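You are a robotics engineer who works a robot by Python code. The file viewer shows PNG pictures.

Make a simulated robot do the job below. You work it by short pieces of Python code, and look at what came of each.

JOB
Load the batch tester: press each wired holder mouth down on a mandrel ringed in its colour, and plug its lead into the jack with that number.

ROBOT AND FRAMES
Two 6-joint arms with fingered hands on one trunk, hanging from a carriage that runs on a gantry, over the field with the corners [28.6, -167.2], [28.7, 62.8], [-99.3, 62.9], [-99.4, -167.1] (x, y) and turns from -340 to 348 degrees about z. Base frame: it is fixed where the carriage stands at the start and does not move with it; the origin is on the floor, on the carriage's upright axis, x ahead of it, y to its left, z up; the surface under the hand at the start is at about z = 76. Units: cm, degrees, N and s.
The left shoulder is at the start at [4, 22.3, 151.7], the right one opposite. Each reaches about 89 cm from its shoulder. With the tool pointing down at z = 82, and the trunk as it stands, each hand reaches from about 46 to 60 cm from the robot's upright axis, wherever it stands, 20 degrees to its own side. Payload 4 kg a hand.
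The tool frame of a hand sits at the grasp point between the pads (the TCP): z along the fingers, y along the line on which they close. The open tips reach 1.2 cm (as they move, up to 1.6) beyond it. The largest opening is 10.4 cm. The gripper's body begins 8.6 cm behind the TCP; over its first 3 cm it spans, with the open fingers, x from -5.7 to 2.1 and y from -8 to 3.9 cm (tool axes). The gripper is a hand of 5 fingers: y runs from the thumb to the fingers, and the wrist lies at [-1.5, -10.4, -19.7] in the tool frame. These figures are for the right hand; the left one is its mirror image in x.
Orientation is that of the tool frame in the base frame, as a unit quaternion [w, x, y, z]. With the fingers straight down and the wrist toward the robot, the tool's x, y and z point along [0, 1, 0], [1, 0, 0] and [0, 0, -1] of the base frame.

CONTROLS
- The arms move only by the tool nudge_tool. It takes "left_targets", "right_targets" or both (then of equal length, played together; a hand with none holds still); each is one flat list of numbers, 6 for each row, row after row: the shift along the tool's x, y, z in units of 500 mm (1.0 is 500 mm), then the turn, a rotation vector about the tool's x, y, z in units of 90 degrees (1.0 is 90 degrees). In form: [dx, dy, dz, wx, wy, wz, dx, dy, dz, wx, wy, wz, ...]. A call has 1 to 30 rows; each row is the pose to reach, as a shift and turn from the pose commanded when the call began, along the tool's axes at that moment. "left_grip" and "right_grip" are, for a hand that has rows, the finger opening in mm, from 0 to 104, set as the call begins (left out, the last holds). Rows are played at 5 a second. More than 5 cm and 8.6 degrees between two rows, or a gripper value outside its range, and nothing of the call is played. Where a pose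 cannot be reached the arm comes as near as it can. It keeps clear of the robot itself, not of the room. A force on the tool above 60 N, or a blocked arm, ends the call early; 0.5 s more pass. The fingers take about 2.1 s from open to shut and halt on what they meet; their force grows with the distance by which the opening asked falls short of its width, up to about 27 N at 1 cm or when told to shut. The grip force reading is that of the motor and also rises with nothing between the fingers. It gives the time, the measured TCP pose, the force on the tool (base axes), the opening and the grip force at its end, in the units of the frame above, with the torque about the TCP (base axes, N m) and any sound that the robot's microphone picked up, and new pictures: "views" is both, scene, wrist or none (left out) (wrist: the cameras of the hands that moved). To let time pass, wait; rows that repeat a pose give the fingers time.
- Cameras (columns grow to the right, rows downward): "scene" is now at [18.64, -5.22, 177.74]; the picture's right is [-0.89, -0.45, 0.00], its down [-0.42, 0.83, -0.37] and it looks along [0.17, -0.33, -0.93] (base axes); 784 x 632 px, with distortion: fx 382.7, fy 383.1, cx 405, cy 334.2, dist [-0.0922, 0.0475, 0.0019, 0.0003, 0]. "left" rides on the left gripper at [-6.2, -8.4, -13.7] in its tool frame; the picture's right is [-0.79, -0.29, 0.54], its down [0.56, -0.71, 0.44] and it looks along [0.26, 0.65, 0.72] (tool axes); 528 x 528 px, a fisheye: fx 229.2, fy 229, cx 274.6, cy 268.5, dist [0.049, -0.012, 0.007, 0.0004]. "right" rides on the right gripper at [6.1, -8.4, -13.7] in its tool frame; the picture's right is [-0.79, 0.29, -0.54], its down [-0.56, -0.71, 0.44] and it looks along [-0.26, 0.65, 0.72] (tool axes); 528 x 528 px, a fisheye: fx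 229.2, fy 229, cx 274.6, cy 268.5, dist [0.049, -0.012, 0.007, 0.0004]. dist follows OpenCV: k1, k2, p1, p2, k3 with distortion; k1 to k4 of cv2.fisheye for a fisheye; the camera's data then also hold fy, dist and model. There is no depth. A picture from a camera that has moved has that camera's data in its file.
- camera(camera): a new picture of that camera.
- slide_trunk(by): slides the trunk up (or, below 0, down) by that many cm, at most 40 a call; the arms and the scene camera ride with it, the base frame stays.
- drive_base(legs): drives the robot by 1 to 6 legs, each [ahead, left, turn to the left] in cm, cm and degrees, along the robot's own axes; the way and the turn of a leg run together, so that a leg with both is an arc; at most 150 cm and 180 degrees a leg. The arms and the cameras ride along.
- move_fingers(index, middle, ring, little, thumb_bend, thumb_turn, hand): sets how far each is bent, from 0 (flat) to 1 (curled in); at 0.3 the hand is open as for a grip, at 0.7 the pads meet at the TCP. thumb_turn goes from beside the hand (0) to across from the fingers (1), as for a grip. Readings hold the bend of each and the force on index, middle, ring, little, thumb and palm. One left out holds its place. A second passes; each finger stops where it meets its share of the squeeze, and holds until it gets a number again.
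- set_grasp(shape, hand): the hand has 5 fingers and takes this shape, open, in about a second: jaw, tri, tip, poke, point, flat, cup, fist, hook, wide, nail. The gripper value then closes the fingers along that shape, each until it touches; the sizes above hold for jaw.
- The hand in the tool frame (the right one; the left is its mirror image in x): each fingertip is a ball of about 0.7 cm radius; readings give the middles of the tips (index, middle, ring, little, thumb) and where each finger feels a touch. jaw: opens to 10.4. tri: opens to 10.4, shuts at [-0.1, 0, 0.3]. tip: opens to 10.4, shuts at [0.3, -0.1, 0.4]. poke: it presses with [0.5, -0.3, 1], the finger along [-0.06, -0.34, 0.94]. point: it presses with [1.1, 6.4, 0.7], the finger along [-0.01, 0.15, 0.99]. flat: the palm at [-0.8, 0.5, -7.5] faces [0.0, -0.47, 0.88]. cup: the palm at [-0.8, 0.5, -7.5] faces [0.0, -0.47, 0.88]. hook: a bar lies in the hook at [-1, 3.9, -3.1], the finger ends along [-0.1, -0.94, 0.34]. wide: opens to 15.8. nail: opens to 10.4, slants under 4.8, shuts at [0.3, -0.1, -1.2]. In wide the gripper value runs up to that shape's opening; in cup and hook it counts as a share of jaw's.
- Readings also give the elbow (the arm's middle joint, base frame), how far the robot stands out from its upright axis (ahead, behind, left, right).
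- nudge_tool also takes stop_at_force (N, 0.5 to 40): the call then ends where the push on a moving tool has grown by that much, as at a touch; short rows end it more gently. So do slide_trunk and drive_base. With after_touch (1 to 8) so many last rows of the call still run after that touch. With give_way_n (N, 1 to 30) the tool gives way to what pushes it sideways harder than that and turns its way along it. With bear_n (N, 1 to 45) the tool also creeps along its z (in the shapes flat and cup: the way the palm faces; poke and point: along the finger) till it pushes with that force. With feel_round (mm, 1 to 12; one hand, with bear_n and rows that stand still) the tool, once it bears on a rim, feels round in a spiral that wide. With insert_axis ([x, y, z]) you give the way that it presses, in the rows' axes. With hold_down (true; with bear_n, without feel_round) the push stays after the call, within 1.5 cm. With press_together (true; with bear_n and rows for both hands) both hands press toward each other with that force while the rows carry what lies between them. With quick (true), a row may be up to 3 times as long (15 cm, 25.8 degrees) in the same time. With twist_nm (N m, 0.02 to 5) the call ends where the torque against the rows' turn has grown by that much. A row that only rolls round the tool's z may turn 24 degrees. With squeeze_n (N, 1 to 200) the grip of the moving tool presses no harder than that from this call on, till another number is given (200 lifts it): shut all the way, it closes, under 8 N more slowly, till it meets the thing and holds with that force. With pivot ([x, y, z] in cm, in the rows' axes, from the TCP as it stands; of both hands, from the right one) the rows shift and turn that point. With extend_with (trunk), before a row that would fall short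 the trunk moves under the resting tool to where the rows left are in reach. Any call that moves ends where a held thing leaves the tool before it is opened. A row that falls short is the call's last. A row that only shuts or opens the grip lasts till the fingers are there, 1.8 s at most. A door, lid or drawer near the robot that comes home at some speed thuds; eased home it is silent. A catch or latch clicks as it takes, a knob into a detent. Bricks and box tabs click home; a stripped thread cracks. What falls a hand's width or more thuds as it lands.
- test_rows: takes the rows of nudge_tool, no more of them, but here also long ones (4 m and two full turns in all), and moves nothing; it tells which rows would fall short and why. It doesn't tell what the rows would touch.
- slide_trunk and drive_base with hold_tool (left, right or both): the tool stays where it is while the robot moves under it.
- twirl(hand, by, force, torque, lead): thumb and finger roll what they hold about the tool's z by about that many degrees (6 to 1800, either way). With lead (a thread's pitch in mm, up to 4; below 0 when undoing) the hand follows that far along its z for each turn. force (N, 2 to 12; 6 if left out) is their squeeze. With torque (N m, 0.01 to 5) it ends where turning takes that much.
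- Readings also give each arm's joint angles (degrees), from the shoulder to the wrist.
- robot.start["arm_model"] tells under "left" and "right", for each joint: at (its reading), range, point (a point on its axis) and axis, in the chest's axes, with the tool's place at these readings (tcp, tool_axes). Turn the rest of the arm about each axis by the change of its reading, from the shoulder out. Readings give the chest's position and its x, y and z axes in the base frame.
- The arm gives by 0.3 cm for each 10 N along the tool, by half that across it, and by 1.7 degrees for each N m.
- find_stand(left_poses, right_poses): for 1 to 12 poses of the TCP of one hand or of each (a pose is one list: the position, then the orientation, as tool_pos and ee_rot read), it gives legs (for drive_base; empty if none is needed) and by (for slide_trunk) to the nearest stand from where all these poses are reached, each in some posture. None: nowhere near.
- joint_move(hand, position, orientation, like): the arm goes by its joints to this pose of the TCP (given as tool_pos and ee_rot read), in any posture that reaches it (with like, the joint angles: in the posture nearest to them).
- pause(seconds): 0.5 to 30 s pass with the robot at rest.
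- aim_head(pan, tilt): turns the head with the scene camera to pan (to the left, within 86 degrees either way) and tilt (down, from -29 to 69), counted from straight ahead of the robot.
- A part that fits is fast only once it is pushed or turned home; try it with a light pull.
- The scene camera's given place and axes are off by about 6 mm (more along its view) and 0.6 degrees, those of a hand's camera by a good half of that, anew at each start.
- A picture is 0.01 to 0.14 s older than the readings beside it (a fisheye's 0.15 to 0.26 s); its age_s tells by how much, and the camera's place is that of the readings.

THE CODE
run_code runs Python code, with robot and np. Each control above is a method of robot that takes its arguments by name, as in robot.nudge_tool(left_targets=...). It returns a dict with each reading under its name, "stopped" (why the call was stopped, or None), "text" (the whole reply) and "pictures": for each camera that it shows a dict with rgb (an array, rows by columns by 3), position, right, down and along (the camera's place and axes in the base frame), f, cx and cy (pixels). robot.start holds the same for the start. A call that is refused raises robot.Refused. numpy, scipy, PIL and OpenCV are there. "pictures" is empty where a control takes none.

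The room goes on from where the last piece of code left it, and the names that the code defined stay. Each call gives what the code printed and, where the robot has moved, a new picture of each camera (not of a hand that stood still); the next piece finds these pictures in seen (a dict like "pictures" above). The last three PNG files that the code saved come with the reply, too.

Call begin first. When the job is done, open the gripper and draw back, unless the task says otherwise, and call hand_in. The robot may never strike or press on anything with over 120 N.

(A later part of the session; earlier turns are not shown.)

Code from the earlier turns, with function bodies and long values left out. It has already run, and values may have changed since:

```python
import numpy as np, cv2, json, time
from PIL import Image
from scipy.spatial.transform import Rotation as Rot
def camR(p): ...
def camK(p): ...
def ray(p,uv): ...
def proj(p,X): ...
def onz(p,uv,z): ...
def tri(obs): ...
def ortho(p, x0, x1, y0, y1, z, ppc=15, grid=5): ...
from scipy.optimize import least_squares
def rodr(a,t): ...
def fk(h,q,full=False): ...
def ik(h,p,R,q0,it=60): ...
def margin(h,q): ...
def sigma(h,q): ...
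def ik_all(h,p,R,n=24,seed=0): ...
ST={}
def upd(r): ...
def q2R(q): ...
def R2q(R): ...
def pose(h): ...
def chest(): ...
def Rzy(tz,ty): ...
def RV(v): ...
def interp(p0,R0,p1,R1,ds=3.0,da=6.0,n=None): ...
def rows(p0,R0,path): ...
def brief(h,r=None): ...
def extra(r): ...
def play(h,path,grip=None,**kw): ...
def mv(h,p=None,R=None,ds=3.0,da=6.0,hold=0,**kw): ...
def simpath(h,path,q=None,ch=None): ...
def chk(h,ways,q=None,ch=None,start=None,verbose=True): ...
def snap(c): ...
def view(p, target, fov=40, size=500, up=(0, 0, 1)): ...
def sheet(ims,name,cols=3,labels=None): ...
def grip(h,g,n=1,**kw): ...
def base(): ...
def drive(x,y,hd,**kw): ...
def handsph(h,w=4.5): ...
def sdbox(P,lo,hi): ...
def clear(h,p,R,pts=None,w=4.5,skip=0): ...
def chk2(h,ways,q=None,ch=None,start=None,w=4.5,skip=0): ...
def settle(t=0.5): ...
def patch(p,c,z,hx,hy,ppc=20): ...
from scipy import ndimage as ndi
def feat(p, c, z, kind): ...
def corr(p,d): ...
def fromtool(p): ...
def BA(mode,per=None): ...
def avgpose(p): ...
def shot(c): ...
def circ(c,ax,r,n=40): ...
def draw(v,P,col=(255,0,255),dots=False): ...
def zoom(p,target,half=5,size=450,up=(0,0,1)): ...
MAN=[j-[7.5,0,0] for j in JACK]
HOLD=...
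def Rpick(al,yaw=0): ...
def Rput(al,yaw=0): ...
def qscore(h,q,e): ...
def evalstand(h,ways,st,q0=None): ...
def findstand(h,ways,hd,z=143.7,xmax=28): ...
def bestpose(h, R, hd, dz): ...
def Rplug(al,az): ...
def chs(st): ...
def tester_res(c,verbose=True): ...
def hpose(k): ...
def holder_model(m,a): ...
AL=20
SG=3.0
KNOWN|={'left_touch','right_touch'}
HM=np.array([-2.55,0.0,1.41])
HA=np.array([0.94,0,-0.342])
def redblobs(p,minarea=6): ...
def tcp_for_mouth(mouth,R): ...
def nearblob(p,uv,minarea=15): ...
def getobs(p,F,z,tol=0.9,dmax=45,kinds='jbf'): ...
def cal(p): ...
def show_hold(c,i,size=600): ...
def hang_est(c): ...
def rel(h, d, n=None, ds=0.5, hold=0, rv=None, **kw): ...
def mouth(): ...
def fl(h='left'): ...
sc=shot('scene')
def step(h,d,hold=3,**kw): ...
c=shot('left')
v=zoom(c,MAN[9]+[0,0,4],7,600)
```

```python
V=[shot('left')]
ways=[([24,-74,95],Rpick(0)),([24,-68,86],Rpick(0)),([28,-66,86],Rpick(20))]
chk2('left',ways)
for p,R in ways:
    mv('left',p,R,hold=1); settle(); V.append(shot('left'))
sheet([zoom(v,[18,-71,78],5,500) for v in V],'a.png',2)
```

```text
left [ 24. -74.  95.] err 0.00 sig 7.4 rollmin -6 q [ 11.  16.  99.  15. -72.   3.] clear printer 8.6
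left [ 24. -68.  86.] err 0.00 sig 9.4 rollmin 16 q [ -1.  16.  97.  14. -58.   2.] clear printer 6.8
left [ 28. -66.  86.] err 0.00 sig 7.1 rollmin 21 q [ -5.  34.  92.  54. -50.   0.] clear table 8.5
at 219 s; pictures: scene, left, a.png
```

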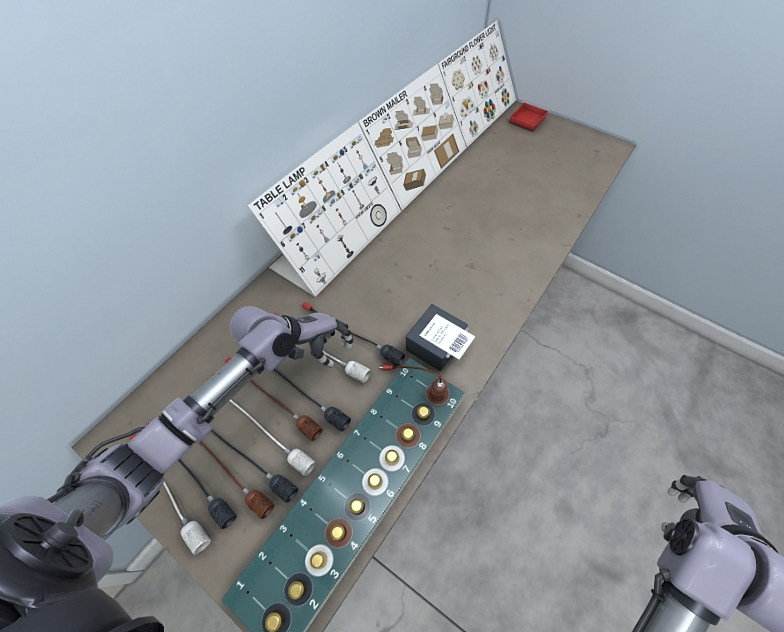

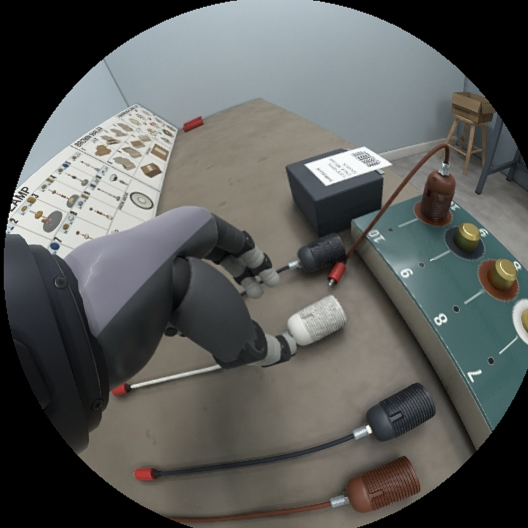

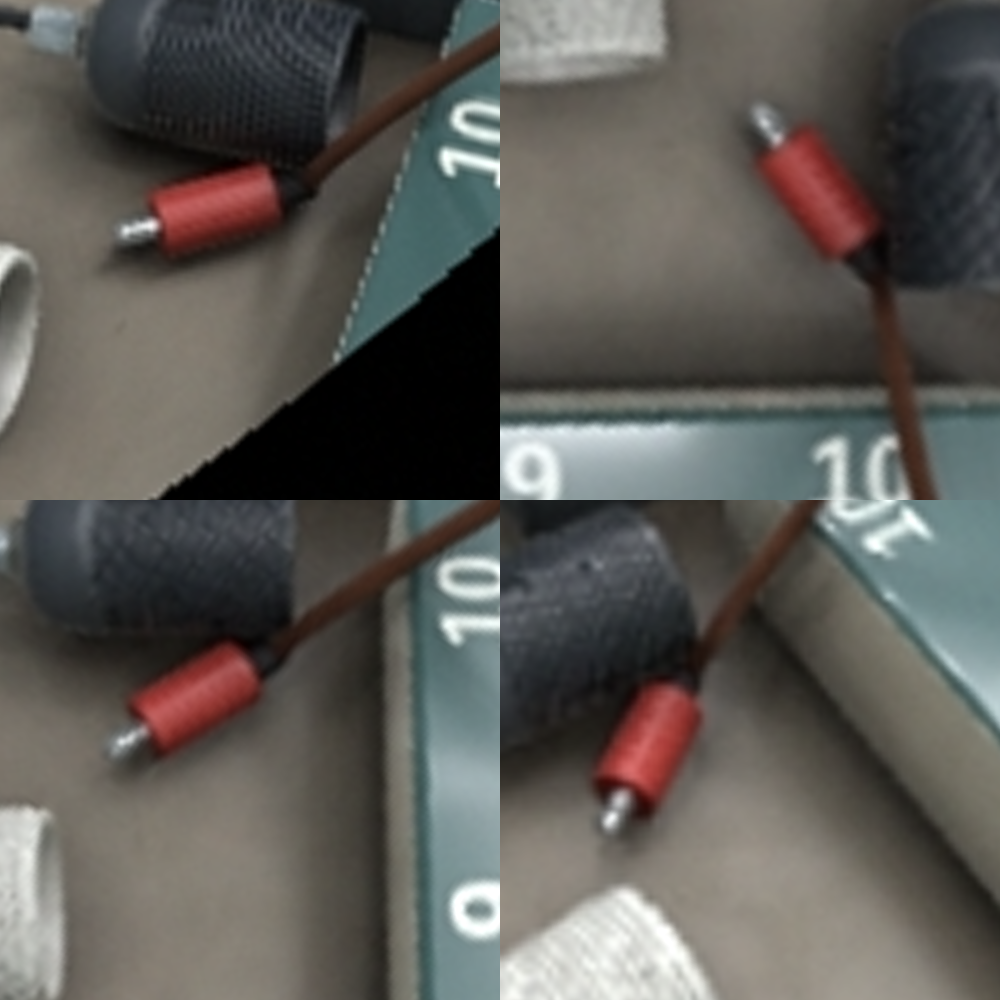

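```python
def redscore(rgb):
    im=rgb.astype(float); r,g,b=im[...,0],im[...,1],im[...,2]
    return (r-g-2.0*np.maximum(g-b-6,0))/(r+25)
def red_contour(p,X,half=3.5,size=280,thr=0.33):
    v=zoom(p,X,half,size); s=ndi.gaussian_filter(redscore(v['rgb']),1.0); m=s>thr
    m=ndi.binary_opening(m,iterations=4); lab,n=ndi.label(m)
    if n==0: return v,None
    best=max(range(1,n+1),key=lambda i:(s[lab==i]-thr).sum()/(1+(np.linalg.norm(np.argwhere(lab==i).mean(0)-size/2)/(size/3))**4))
    m=ndi.binary_fill_holes(lab==best); m=ndi.binary_fill_holes(ndi.binary_dilation(m,iterations=3)&(s>thr)|m)
    cs,_=cv2.findContours(m.astype(np.uint8),cv2.RETR_EXTERNAL,cv2.CHAIN_APPROX_NONE); cpts=max(cs,key=len)[:,0,:].astype(float)
    v['mask']=m
    return v,cpts[::3]
def hull_sd(v,c,a,r,L,pts):
    P=np.vstack([circ(c-a*L/2,a,r,32)[:-1],circ(c+a*L/2,a,r,32)[:-1]]); uv=proj(v,P)
    H=uv[cv2.convexHull(uv.astype(np.float32),returnPoints=False)[:,0]]; E=np.roll(H,-1,0)-H; N=np.c_[E[:,1],-E[:,0]]; N/=np.linalg.norm(N,axis=1)[:,None]+1e-12
    if ((H-H.mean(0))*N).sum()<0: N=-N
    return ((pts[:,None,:]-H[None])*N[None]).sum(-1).max(1)*np.linalg.norm(c-v['position'])/v['f']
PR,PL,PPIN=0.68,2.6,0.9
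def fitplug(views,c0,a0,size=False,prior=(3,1.0),inner=1.0,half=3.5):
    c0=np.array(c0,float);a0=np.array(a0,float);a0/=np.linalg.norm(a0)
    Z=[red_contour(p,c0,half) for p in views]; Z=[z for z in Z if z[1] is not None]
    if len(Z)>=2 and prior[0]>1:
        c0=tri([(v,np.argwhere(v['mask']).mean(0)[::-1]) for v,_ in Z])[0]
    u=np.cross(a0,[0.3,0.5,0.8]);u/=np.linalg.norm(u);w=np.cross(a0,u)
    def un(x):
        a=a0+x[3]*u+x[4]*w; return c0+x[:3],a/np.linalg.norm(a),(PR+x[5] if size else PR),(PL+x[6] if size else PL)
    def res(x):
        c,a,r,L=un(x); d=np.concatenate([hull_sd(v,c,a,r,L,pts) for v,pts in Z])/0.05
        d=np.where(d<0,inner*np.sign(d)*np.sqrt(np.log1p(d*d)),np.sign(d)*np.sqrt(2*(np.sqrt(1+d*d)-1)))
        return np.r_[d,3*x[:3]/prior[0],3*x[3:5]/prior[1],x[5:]]
    s=least_squares(res,np.zeros(7),diff_step=None,x_scale=0.1); c,a,r,L=un(s.x)
    return c,a,r,L,np.sqrt(np.mean(s.fun[:-7]**2)),Z
def plug_draw(v,c,a,col=(0,255,255)):
    draw(v,circ(c-a*PL/2,a,PR,20),col,True);draw(v,circ(c+a*PL/2,a,PR,20),col,True);draw(v,c+a*(PL/2+PPIN),(0,255,0))
c_,a_,r_,L_,e_,Z=fitplug(V,[18.5,-71.5,77.5],[0.7,0.5,-0.4],size=True); print(c_,a_,r_,L_,e_)
PR,PL=r_,L_
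ims=[]
for p in V:
    v=zoom(p,c_,3,450); plug_draw(v,c_,a_); ims.append(v)
sheet(ims,'a.png',4)
```

```text
[ 19.27 -72.8   76.95] [ 0.84  0.4  -0.37] 0.7708376295055751 2.491950705723847 1.1979955990203028
at 219 s; pictures: a.png
```

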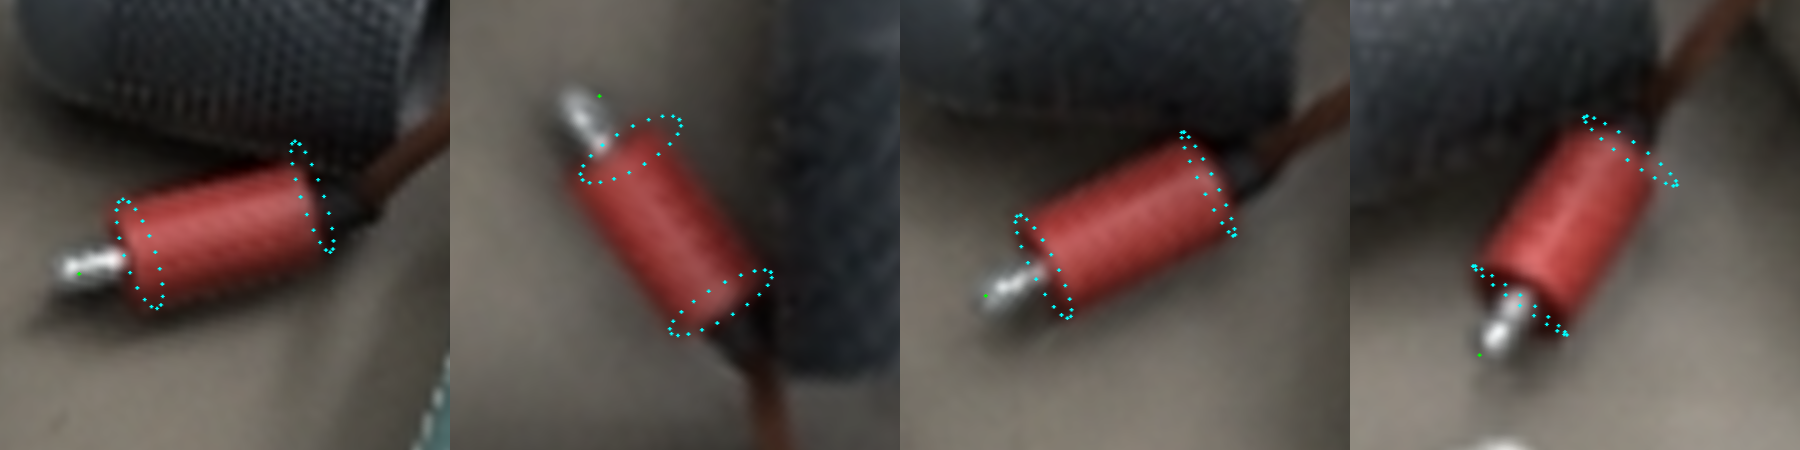

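```python
T,e=tri(list(zip(ims,[(55,271),(120,88),(76,304),(140,355)]))); print(T,e)
Bk,e=tri(list(zip(ims,[(322,197),(275,303),(313,183),(280,148)]))); print(Bk,e)
Fr,e=tri(list(zip(ims,[(128,258),(157,147),(140,272),(170,298)]))); print(Fr,e)
print(np.linalg.norm(T-Fr),np.linalg.norm(Fr-Bk),(T-Bk)/np.linalg.norm(T-Bk))
for v in V: tester_res(v)
oo=[]
for v,pts in Z:
    for q in pts: cv2.circle(v['rgb'],(int(q[0]),int(q[1])),1,(0,255,0),-1)
    oo.append(v)
sheet(oo,'a.png',4)
```

```text
[ 21.08 -71.39  76.88] [array([ 3.4, -2. ]), array([ 0.6, -0.9]), array([-2.8,  0.4]), array([2.1, 2.3])]
[ 18.17 -73.4   77.3 ] [array([-3.5,  0.2]), array([1., 4.]), array([-0.3, -1.3]), array([0.1, 1. ])]
[ 20.33 -71.97  76.84] [array([ 0.5, -4.2]), array([ 6. , -1.8]), array([-2.6,  1.5]), array([7.6, 5.9])]
0.9589005824830816 2.628985311158481 [ 0.82  0.57 -0.12]
tester features 2 mean offset [-0.03  0.11  0.  ] std [0. 0. 0.]
tester features 3 mean offset [ 0.04 -0.02  0.  ] std [0.04 0.01 0.  ]
tester features 7 mean offset [ 0.14 -0.11  0.  ] std [0.03 0.02 0.  ]
at 219 s; pictures: a.png
```

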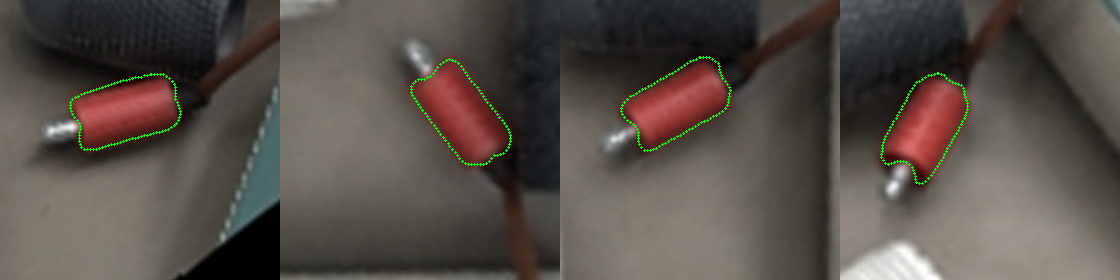

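```python
PR,PL,PPIN=0.7,2.6,0.97
def chest_to_base(a,l,z): 
    c,Rc=chest(); p=c+Rc@[a,l,0]; p[2]=z; return p
def travel_pick():
    p,R=pose('left')
    if p[2]<101: mv('left',[p[0],p[1],102],R)
    mv('left',chest_to_base(49,30,102),Rpick(10))
def look_holder(k,others=()):
    m,a=hpose(k); g=m+SG*a
    drive(g[0]-27,g[1]+47,-90)
    mv('left',[g[0]+1,g[1]-6,90],Rpick(20),hold=1); settle()
    c=shot('left'); tester_res(c)
    v=zoom(c,g+[0.5,0,0],8,700,up=(0,-1,0))
    for kk in (k,)+tuple(others):
        for P in holder_model(*hpose(kk)): draw(v,P,(0,255,255),True)
    return v
travel_pick()
v=look_holder(6,(5,7))
Image.fromarray(v['rgb']).save('a.png')
```

```text
base [ -1.8  -2.6 -89.9]
tester features 11 mean offset [0.01 0.02 0.  ] std [0.11 0.04 0.  ]
at 226 s; pictures: scene, right, left, a.png
```

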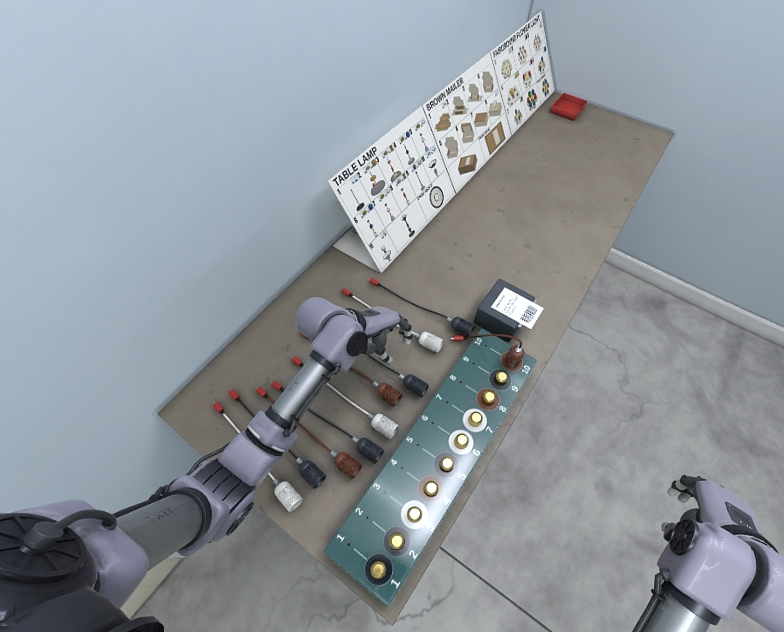

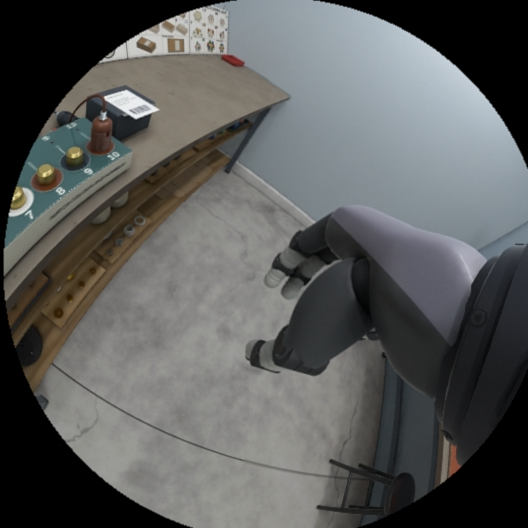

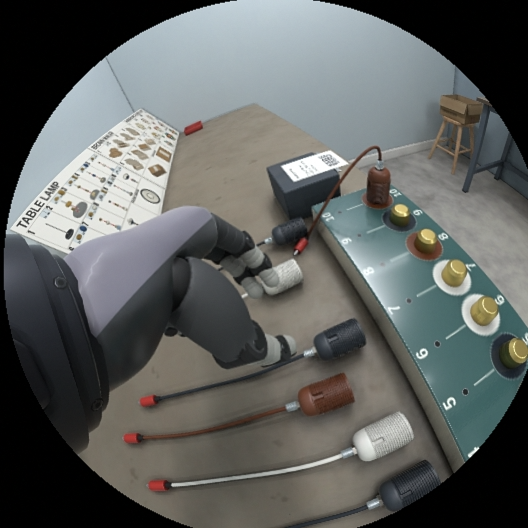

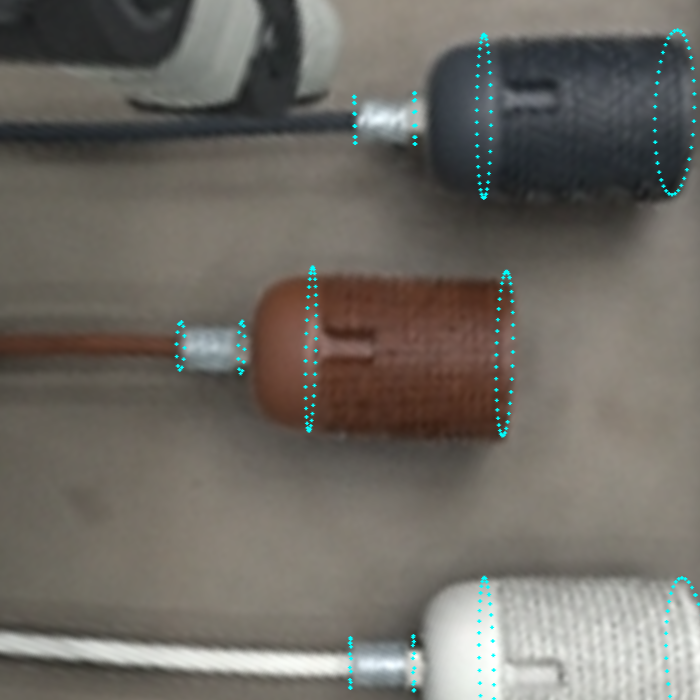

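```python
HOLD[6][0][1]+=0.08;HOLD[6][1][1]+=0.08
mv('left',pose('left')[0]+[0,0,6])
v=look_holder(9,(7,10))
Image.fromarray(v['rgb']).save('a.png')
```

```text
base [ -2.7 -19.7 -89.9]
tester features 4 mean offset [-0.05 -0.02  0.  ] std [0.03 0.02 0.  ]
at 231 s; pictures: scene, right, left, a.png
```

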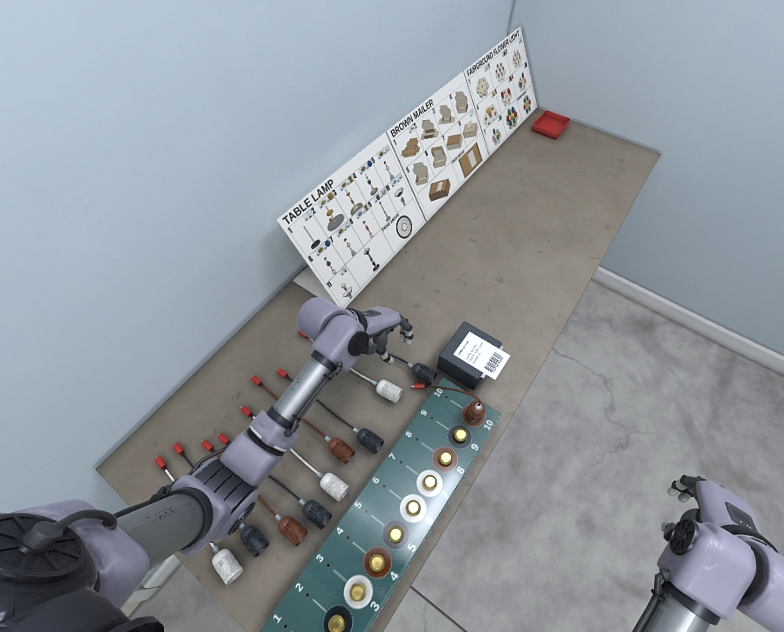

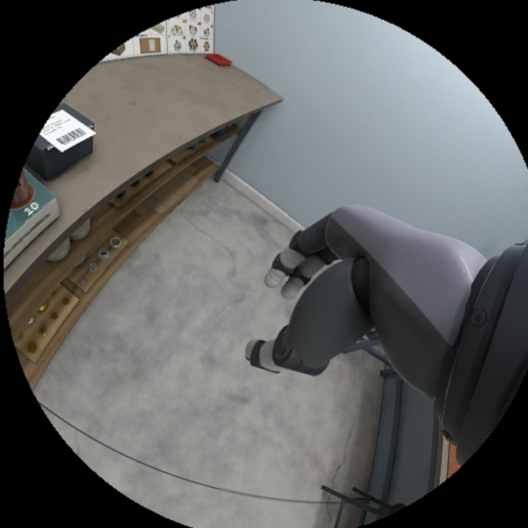

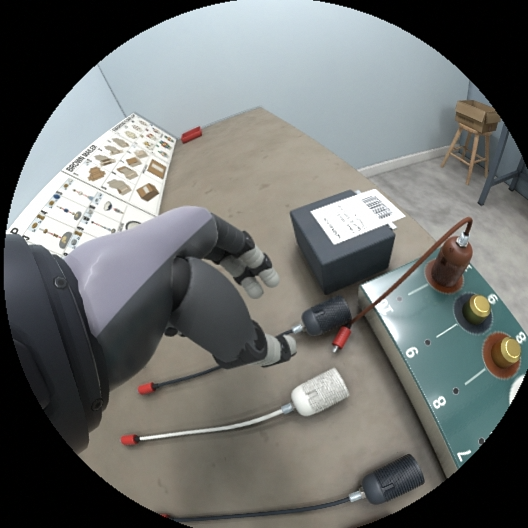

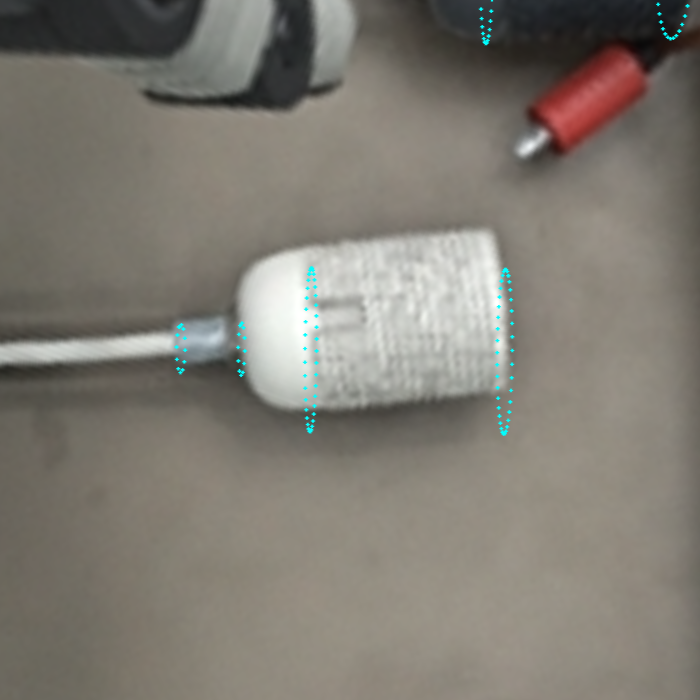

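```python
def sethold(k,v,pm,pg):
    A=onz(v,[pm,pg],77.9); HOLD[k]=(list(A[0,:2]),list(A[1,:2]),HOLD[k][2]); print(k,A[:,:2],np.linalg.norm(A[0]-A[1]))
sethold(9,v,(497,312),(170,341))
def mvx(h,p,R,tol=0.12,**kw):
    # move, then correct once if the reading is off
    r=mv(h,p,R,hold=1,**kw)
    if not r['stopped'] and np.linalg.norm(pose(h)[0]-p)>tol*1.5: r=mv(h,p,R,hold=1)
    return r
def pick_holder(k,op=45,dy=0.0):
    global HM,HA
    m,a=hpose(k); yaw=np.degrees(np.arctan2(a[1],a[0])); R=Rpick(AL,yaw)
    g=m+SG*a+[0,dy,0.05]; p=g-R@[0.05,0,0.36]
    mv('left',p+[0,0,8],R,grip=op); mvx('left',p+[0,0,3.5],R,ds=1.5)
    r=mv('left',p,R,ds=0.45,hold=1,stop_at_force=6)
    if r['stopped']: brief('left'); return False
    r=grip('left',20,5); tp,tR=pose('left'); T=r.get('left_touch')
    HM=tR.T@(m-tp); HM[1]=0; HA=tR.T@a; HA[1]=0; HA/=np.linalg.norm(HA)
    print('touch',T,'ff',ST['left_finger forces'],'F',ST['left_force'],'HM',HM,'HA',HA)
    return all(T[i] is not None for i in(0,1,4))
ok=pick_holder(9,46)
if ok:
    p0,R0=pose('left')
    mv('left',p0+[0,0,1.5],R0,ds=0.7); mv('left',p0+[9,0.5,1.5],Rpick(20,0),ds=0.7)
    r=mv('left',p0+[9,0.5,0.05],Rpick(20,0),ds=0.3,hold=1,stop_at_force=4); brief('left')
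    tp,tR=pose('left'); m=tp+tR@HM; a=tR@HA; HOLD[9]=(list(m[:2]),list((m+7.4*a)[:2]),'W')
    grip('left',46,4); rel('left',[0,0,10],ds=1.0)
    mv('left',pose('left')[0]+[0,0,8])
    v=look_holder(7,(6,9)); Image.fromarray(v['rgb']).save('a.png')
```

```text
9 [[ 21.49 -67.5 ]
 [ 28.99 -66.86]] 7.528378573145
touch [[-0.7, 1.92, 0.52], [0.95, 1.87, 0.31], None, None, [-0.01, -1.82, 0.43]] ff [11.3, 11.3, 0.0, 0.0, 21.2, 0.0] F [0.0, -0.5, 0.7] HM [-2.8   0.    1.57] HA [ 0.94  0.   -0.34]
left t 242.9 stop None p [ 33.47 -66.76  78.47] tz [-0.34  0.   -0.94] ty [-0. -1. -0.] F [1.0, 0.3, 0.0] T [-0.02, 0.04, -0.02] w 2.82 gf 22.8 ff [10.7, 10.1, 0.1, 0.0, 20.3, 0.0] q [1.5, 22.1, 0.0, 77.9, 49.0, -46.1, -10.9]
base [ -6.   -8.2 -89.9]
tester features 7 mean offset [ 0.06 -0.06  0.  ] std [0.02 0.01 0.  ]
at 252 s; pictures: scene, right, left, a.png
```

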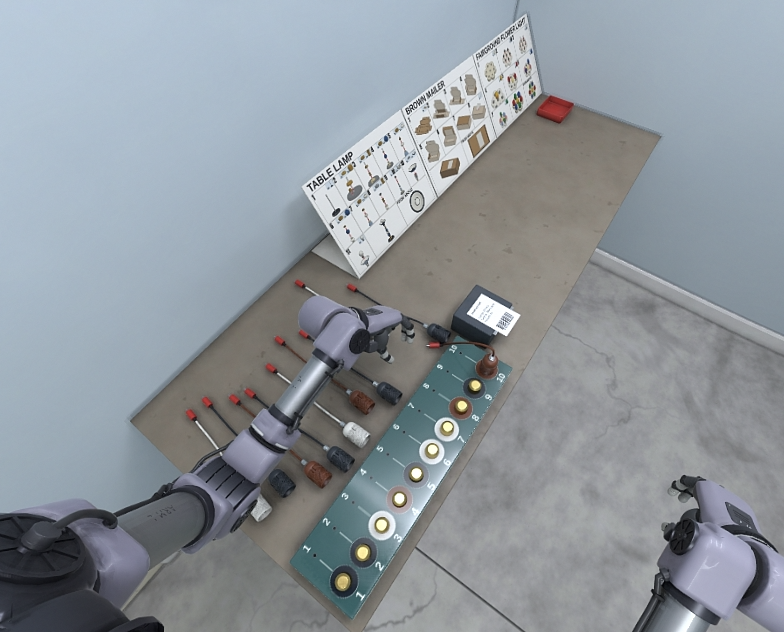

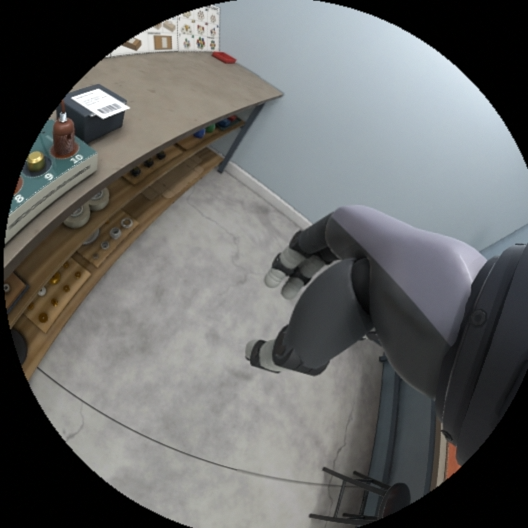

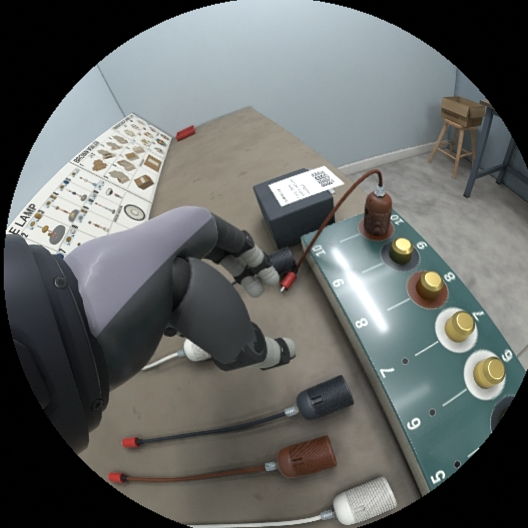

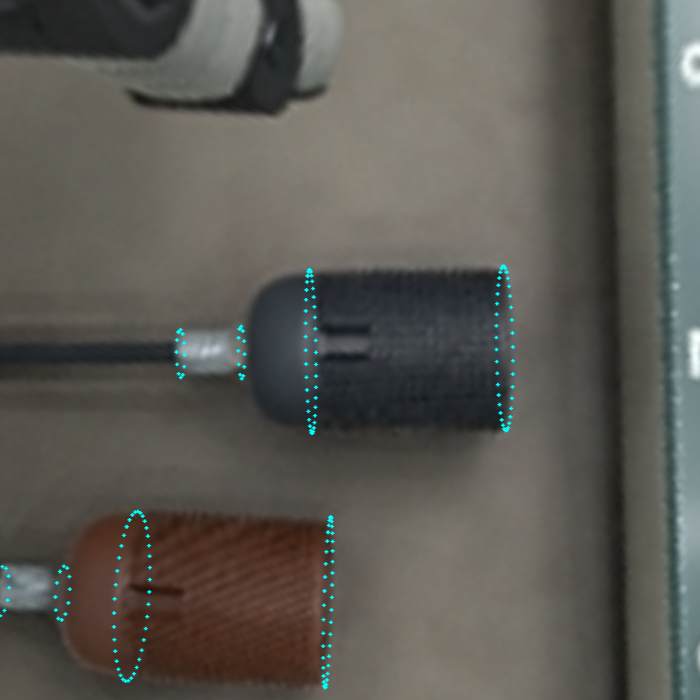

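```python
def lift_roll():
    p0,R0=pose('left'); 
    mv('left',p0+[0.6,0,5],R0,ds=1.0); mv('left',[p0[0]+3,p0[1],99],Rpick(20),ds=1.5)
    r=mv('left',chest_to_base(43.5,46,102),Rput(20),ds=1.0,da=4,hold=1)
    T=r.get('left_touch'); return T is not None and all(T[i] is not None for i in(0,1,4))
def Rupright():
    # tool orientation that makes the held holder's axis vertical
    R=Rput(20); a=R@HA; ax=np.cross(a,[0,0,1]); return Rot.from_rotvec(ax).as_matrix()@R
def lay(i,xl=18.5):
    y=MAN[i][1]; Rp=Rupright()
    drive(-39.5,y+43.5,-90)
    mv('left',tcp_for_mouth([xl,y,95],Rp),Rp,ds=0.7,hold=3); settle(0.8)
    c=shot('left'); X,rl,b=hang_est(c); print('hang',X,rl,b)
    if abs(rl[1])>2.0 or not 4<rl[0]<11: return None
    yl=y-np.clip(rl[1],-1,0.8)*0.7
    mv('left',tcp_for_mouth([xl,yl,88.2],Rp),Rp,ds=0.6,hold=1)
    p0,R0=pose('left'); path=[]
    for m_ in ([15,(yl+y)/2,86.8],[10,y,85.3],[MAN[i][0],y,83.8]):
        p1=tcp_for_mouth(m_,Rp); path+=interp(p0,R0,p1,Rp,0.5); p0,R0=p1,Rp
    r=play('left',path[:-1],stop_at_force=8)
    if r['stopped']: return None
    mv('left',p1,Rp,hold=2); settle(); print('mouth',mouth(),ST['left_finger forces'])
    return shot('left')
ok=pick_holder(7,44) and lift_roll()
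print(ok)
if ok:
    c=lay(8)
    if c is not None: sheet([show_hold(c,8),zoom(shot('scene'),[14,MAN[8][1],81],12,600)],'a.png',2)
```

```text
touch [[-0.62, 1.57, 0.44], [0.99, 1.68, 0.27], None, None, [0.06, -1.97, 0.39]] ff [9.1, 10.5, 0.0, 0.0, 19.4, 0.0] F [-0.8, -0.3, 1.5] HM [-2.76  0.    1.65] HA [ 0.94  0.   -0.34]
True
base [-40.4 -23.1 -90.2]
hang [ 25.59 -67.3   84.45] [  6.95  -0.7  -10.45] (array([398.52, 287.11]), 250)
mouth [  4.5  -66.75  83.87] [7.9, 8.8, 0.0, 0.1, 16.2, 0.1]
at 289 s; pictures: scene, right, left, a.png
```

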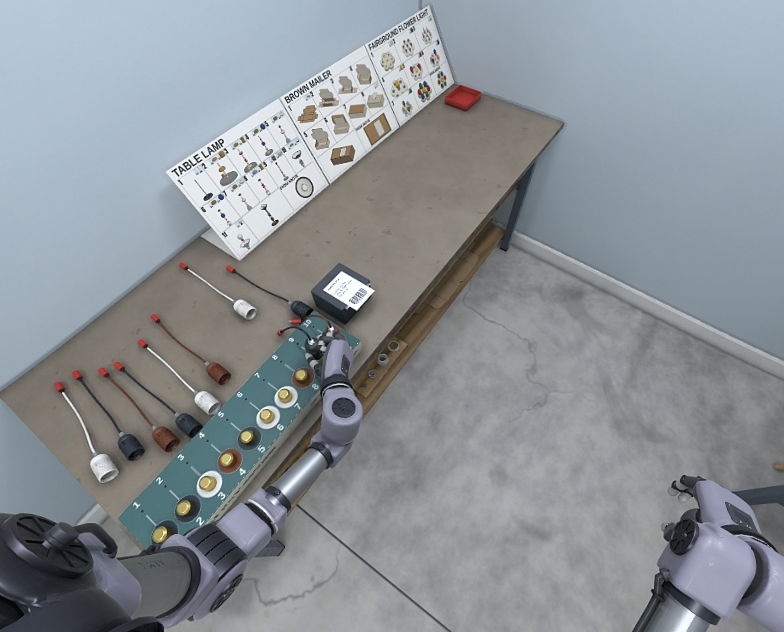

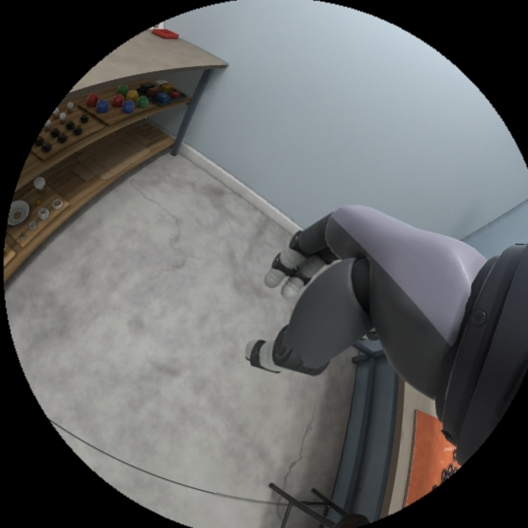

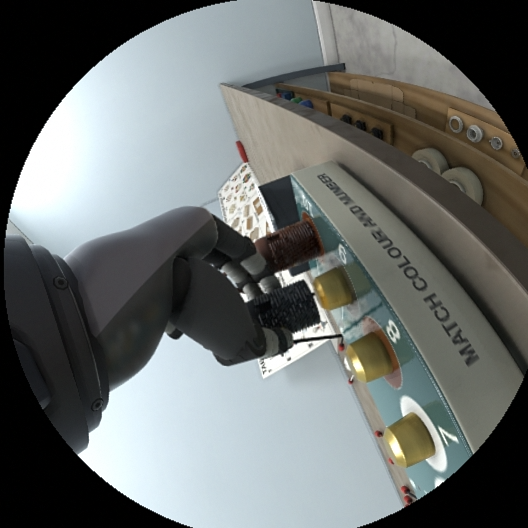

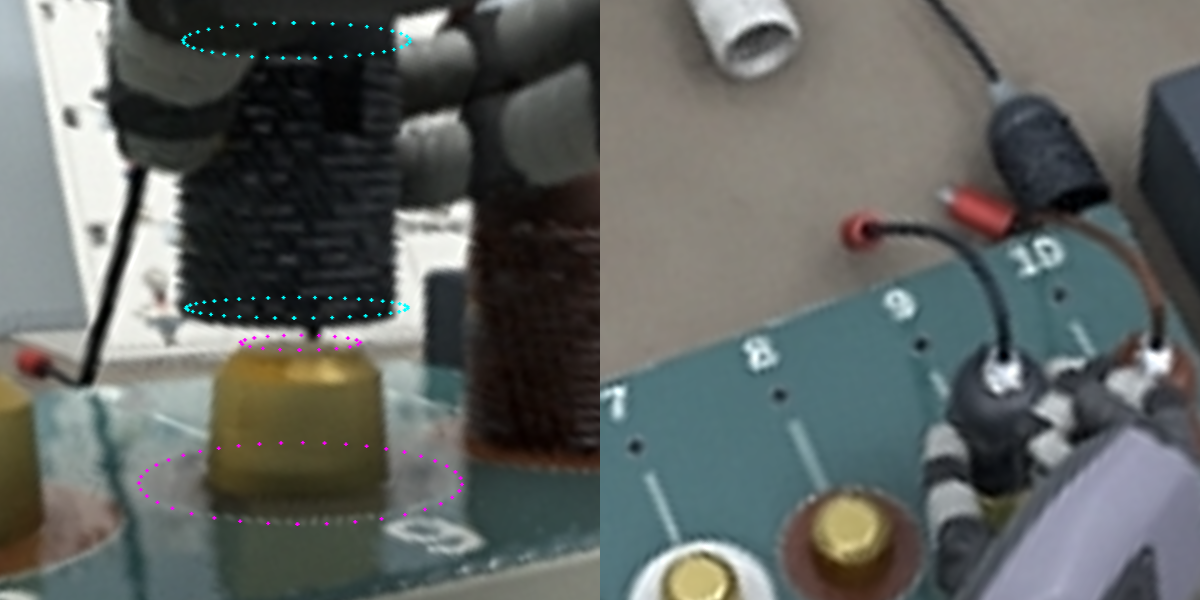

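```python
HEARD=[]
def extra(r):
    for k,v in r.items():
        if k not in KNOWN and k not in('pictures','text'): print('   >',k,v)
    if r.get('heard'): HEARD.append((r['time_s'],r['heard']))
    if r.get('stopped'): print('   > STOPPED',r['stopped'][:90])
def mstep(h,d,hold=2,n=1,**kw):
    r=rel(h,d,n=n,hold=hold,**kw); return np.array(r.get(h+'_mean force',ST[h+'_force'])),r
def press(i,corr=(0,0)):
    n0=len(HEARD)
    rel('left',[corr[0],corr[1],0],hold=1)
    log=[]
    for k in range(16):
        z=mouth()[2]; dz=0.45 if z>81.9 else 0.25
        lat=np.zeros(2)
        if k>0 and np.linalg.norm(Fm[:2])>1.5 and Fm[2]<8: lat=np.clip(Fm[:2]*0.03,-0.1,0.1)
        Fm,r=mstep('left',[lat[0],lat[1],-dz],n=2,stop_at_force=15); log.append(np.r_[mouth(),Fm])
        if r['stopped'] or Fm[2]>11.5: break
    print(np.array(log)[-6:])
    snapped=len(HEARD)>n0
    if not snapped or mouth()[2]>81.5: print('NOT SEATED?'); return False
    for k in range(7):
        Fm,r=mstep('left',[0,0,0.2])
        if Fm[2]<-2: break
    print('pull',Fm,mouth()); held=Fm[2]<-2
    if not held: return False
    Fm,r=mstep('left',[0,0,-0.55]); print('reseat',Fm); Fm,r=mstep('left',[0,0,0.35])
    grip('left',41,4)
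    r=rel('left',[-4.5,0,1.6],ds=0.5,hold=1,stop_at_force=6)
    if r['stopped']: return False
    p,R=pose('left'); mv('left',[-1,p[1],88],R); 
    c=shot('left'); v=zoom(c,MAN[i]+[0,0,3],6,600)
    for P in holder_model(MAN[i],[0,0,1]): draw(v,P,(0,255,255),True)
    mv('left',[1,p[1],103],R)
    return v
vv=press(8,(-0.2,-0.1))
if vv is not False:
    travel_pick(); v=look_holder(6,(5,)); sheet([vv,v],'a.png',2)
```

```text
> heard snap
[[  4.05 -66.86  82.12  -0.49   0.43   2.06]
 [  4.27 -66.8   81.66  -0.64   1.99   4.04]
 [  4.19 -66.7   81.5   -1.16   2.65   6.44]
 [  4.15 -66.72  81.45  -1.1    1.21   8.78]
 [  4.2  -66.9   81.13  -0.89   1.54   9.2 ]
 [  4.23 -66.87  80.92  -0.71   3.72  15.2 ]]
pull [ 1.82 -2.18 -3.94] [  4.07 -66.67  81.14]
reseat [-0.53  1.56  7.08]
base [ -2.2  -3.2 -90.4]
tester features 8 mean offset [-0.05 -0.1   0.  ] std [0.03 0.04 0.  ]
at 318 s; pictures: scene, right, left, a.png
```

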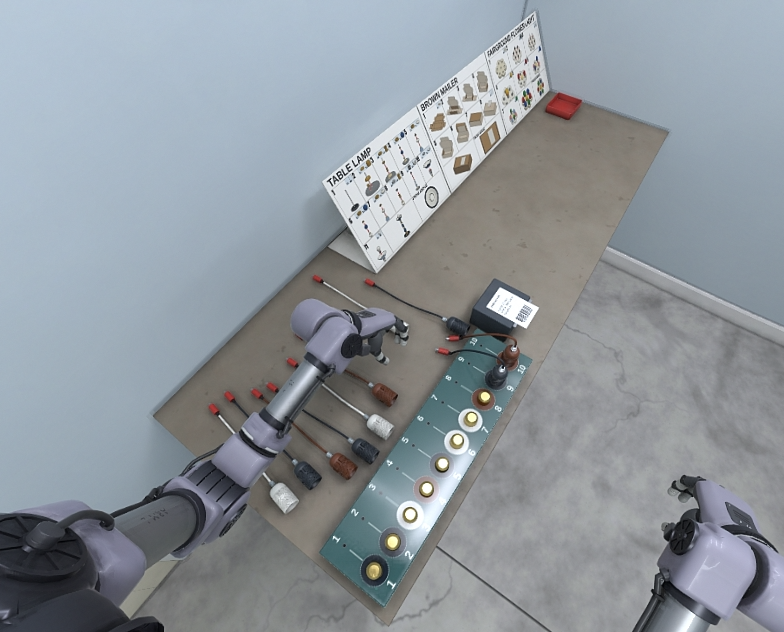

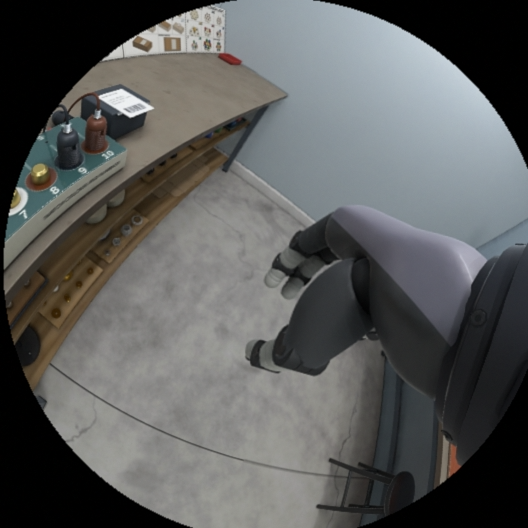

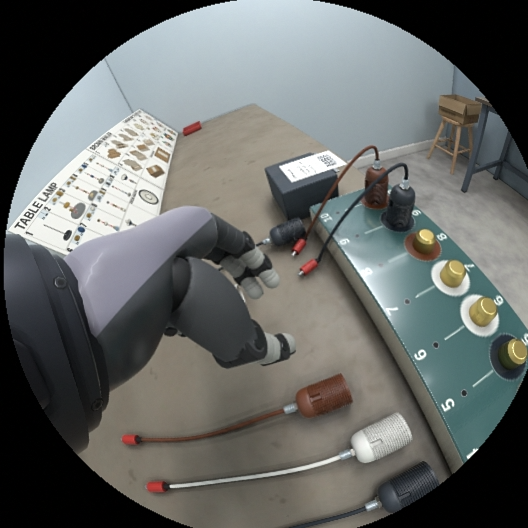

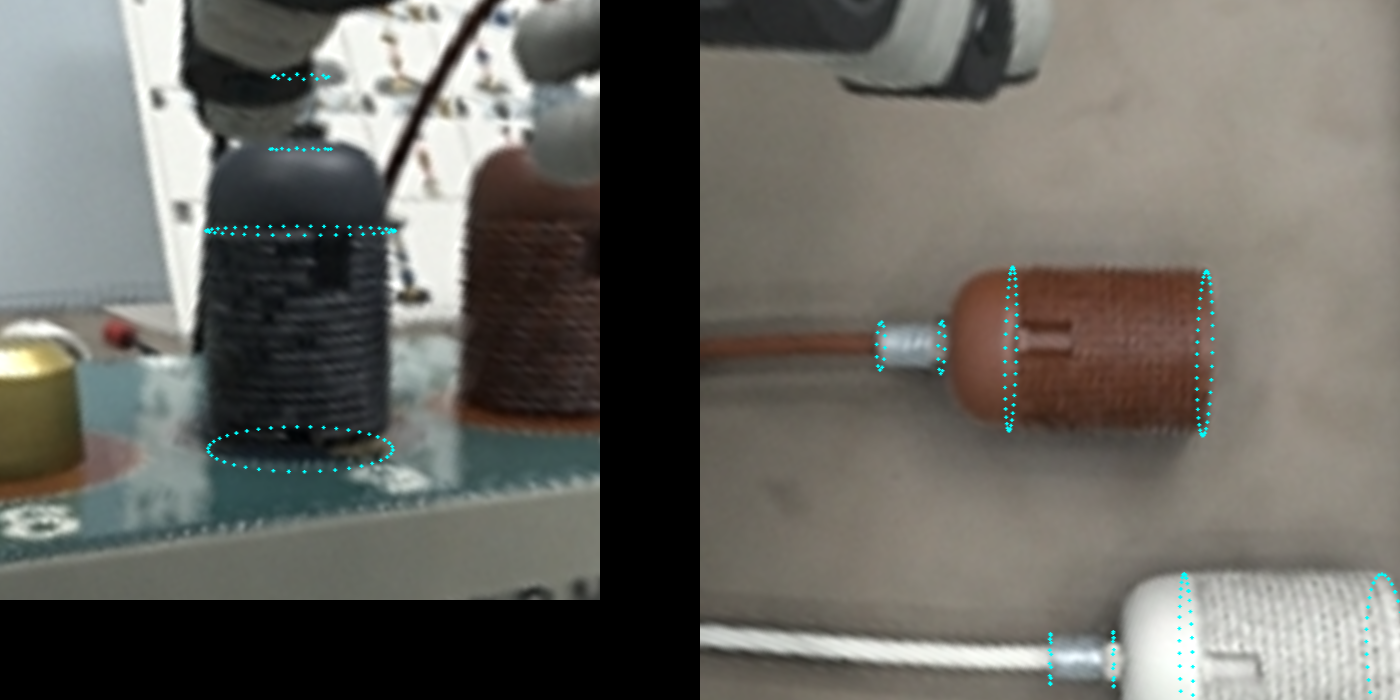

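```python
mv('left',chest_to_base(43.5,46,103),Rput(20))
drive(-43,-27,-90)
ways=[([-3,-70,92],Rput(20)),([-2.5,-70,83.5],Rput(20))]
chk2('left',ways)
for p,R in ways: mv('left',p,R,hold=1,ds=1.5)
settle(); c1=shot('left')
mv('left',[-2.5,-73,87],Rput(30),hold=1,ds=1.5); settle(); c2=shot('left')
ims=[]
for c in(c1,c2):
    for i in(8,9):
        v=zoom(c,MAN[i]+[0,0,1.5],3.2,600); ims.append(v)
        draw(v,circ(MAN[i],[0,0,1],1.87,24),(0,255,255),True)
sheet(ims,'a.png',2)
```

```text
base [-42.7 -27.1 -90.6]
left [ -3. -70.  92.] err 0.00 sig 6.9 rollmin -2 q [ -9.  -2.  85. -83. -50.  18.] clear tester 9.6
left [ -2.5 -70.   83.5] err 0.00 sig 6.7 rollmin -1 q [ -5.   1.  65. -94. -49.  39.] clear tester 1.6
at 331 s; pictures: scene, right, left, a.png
```

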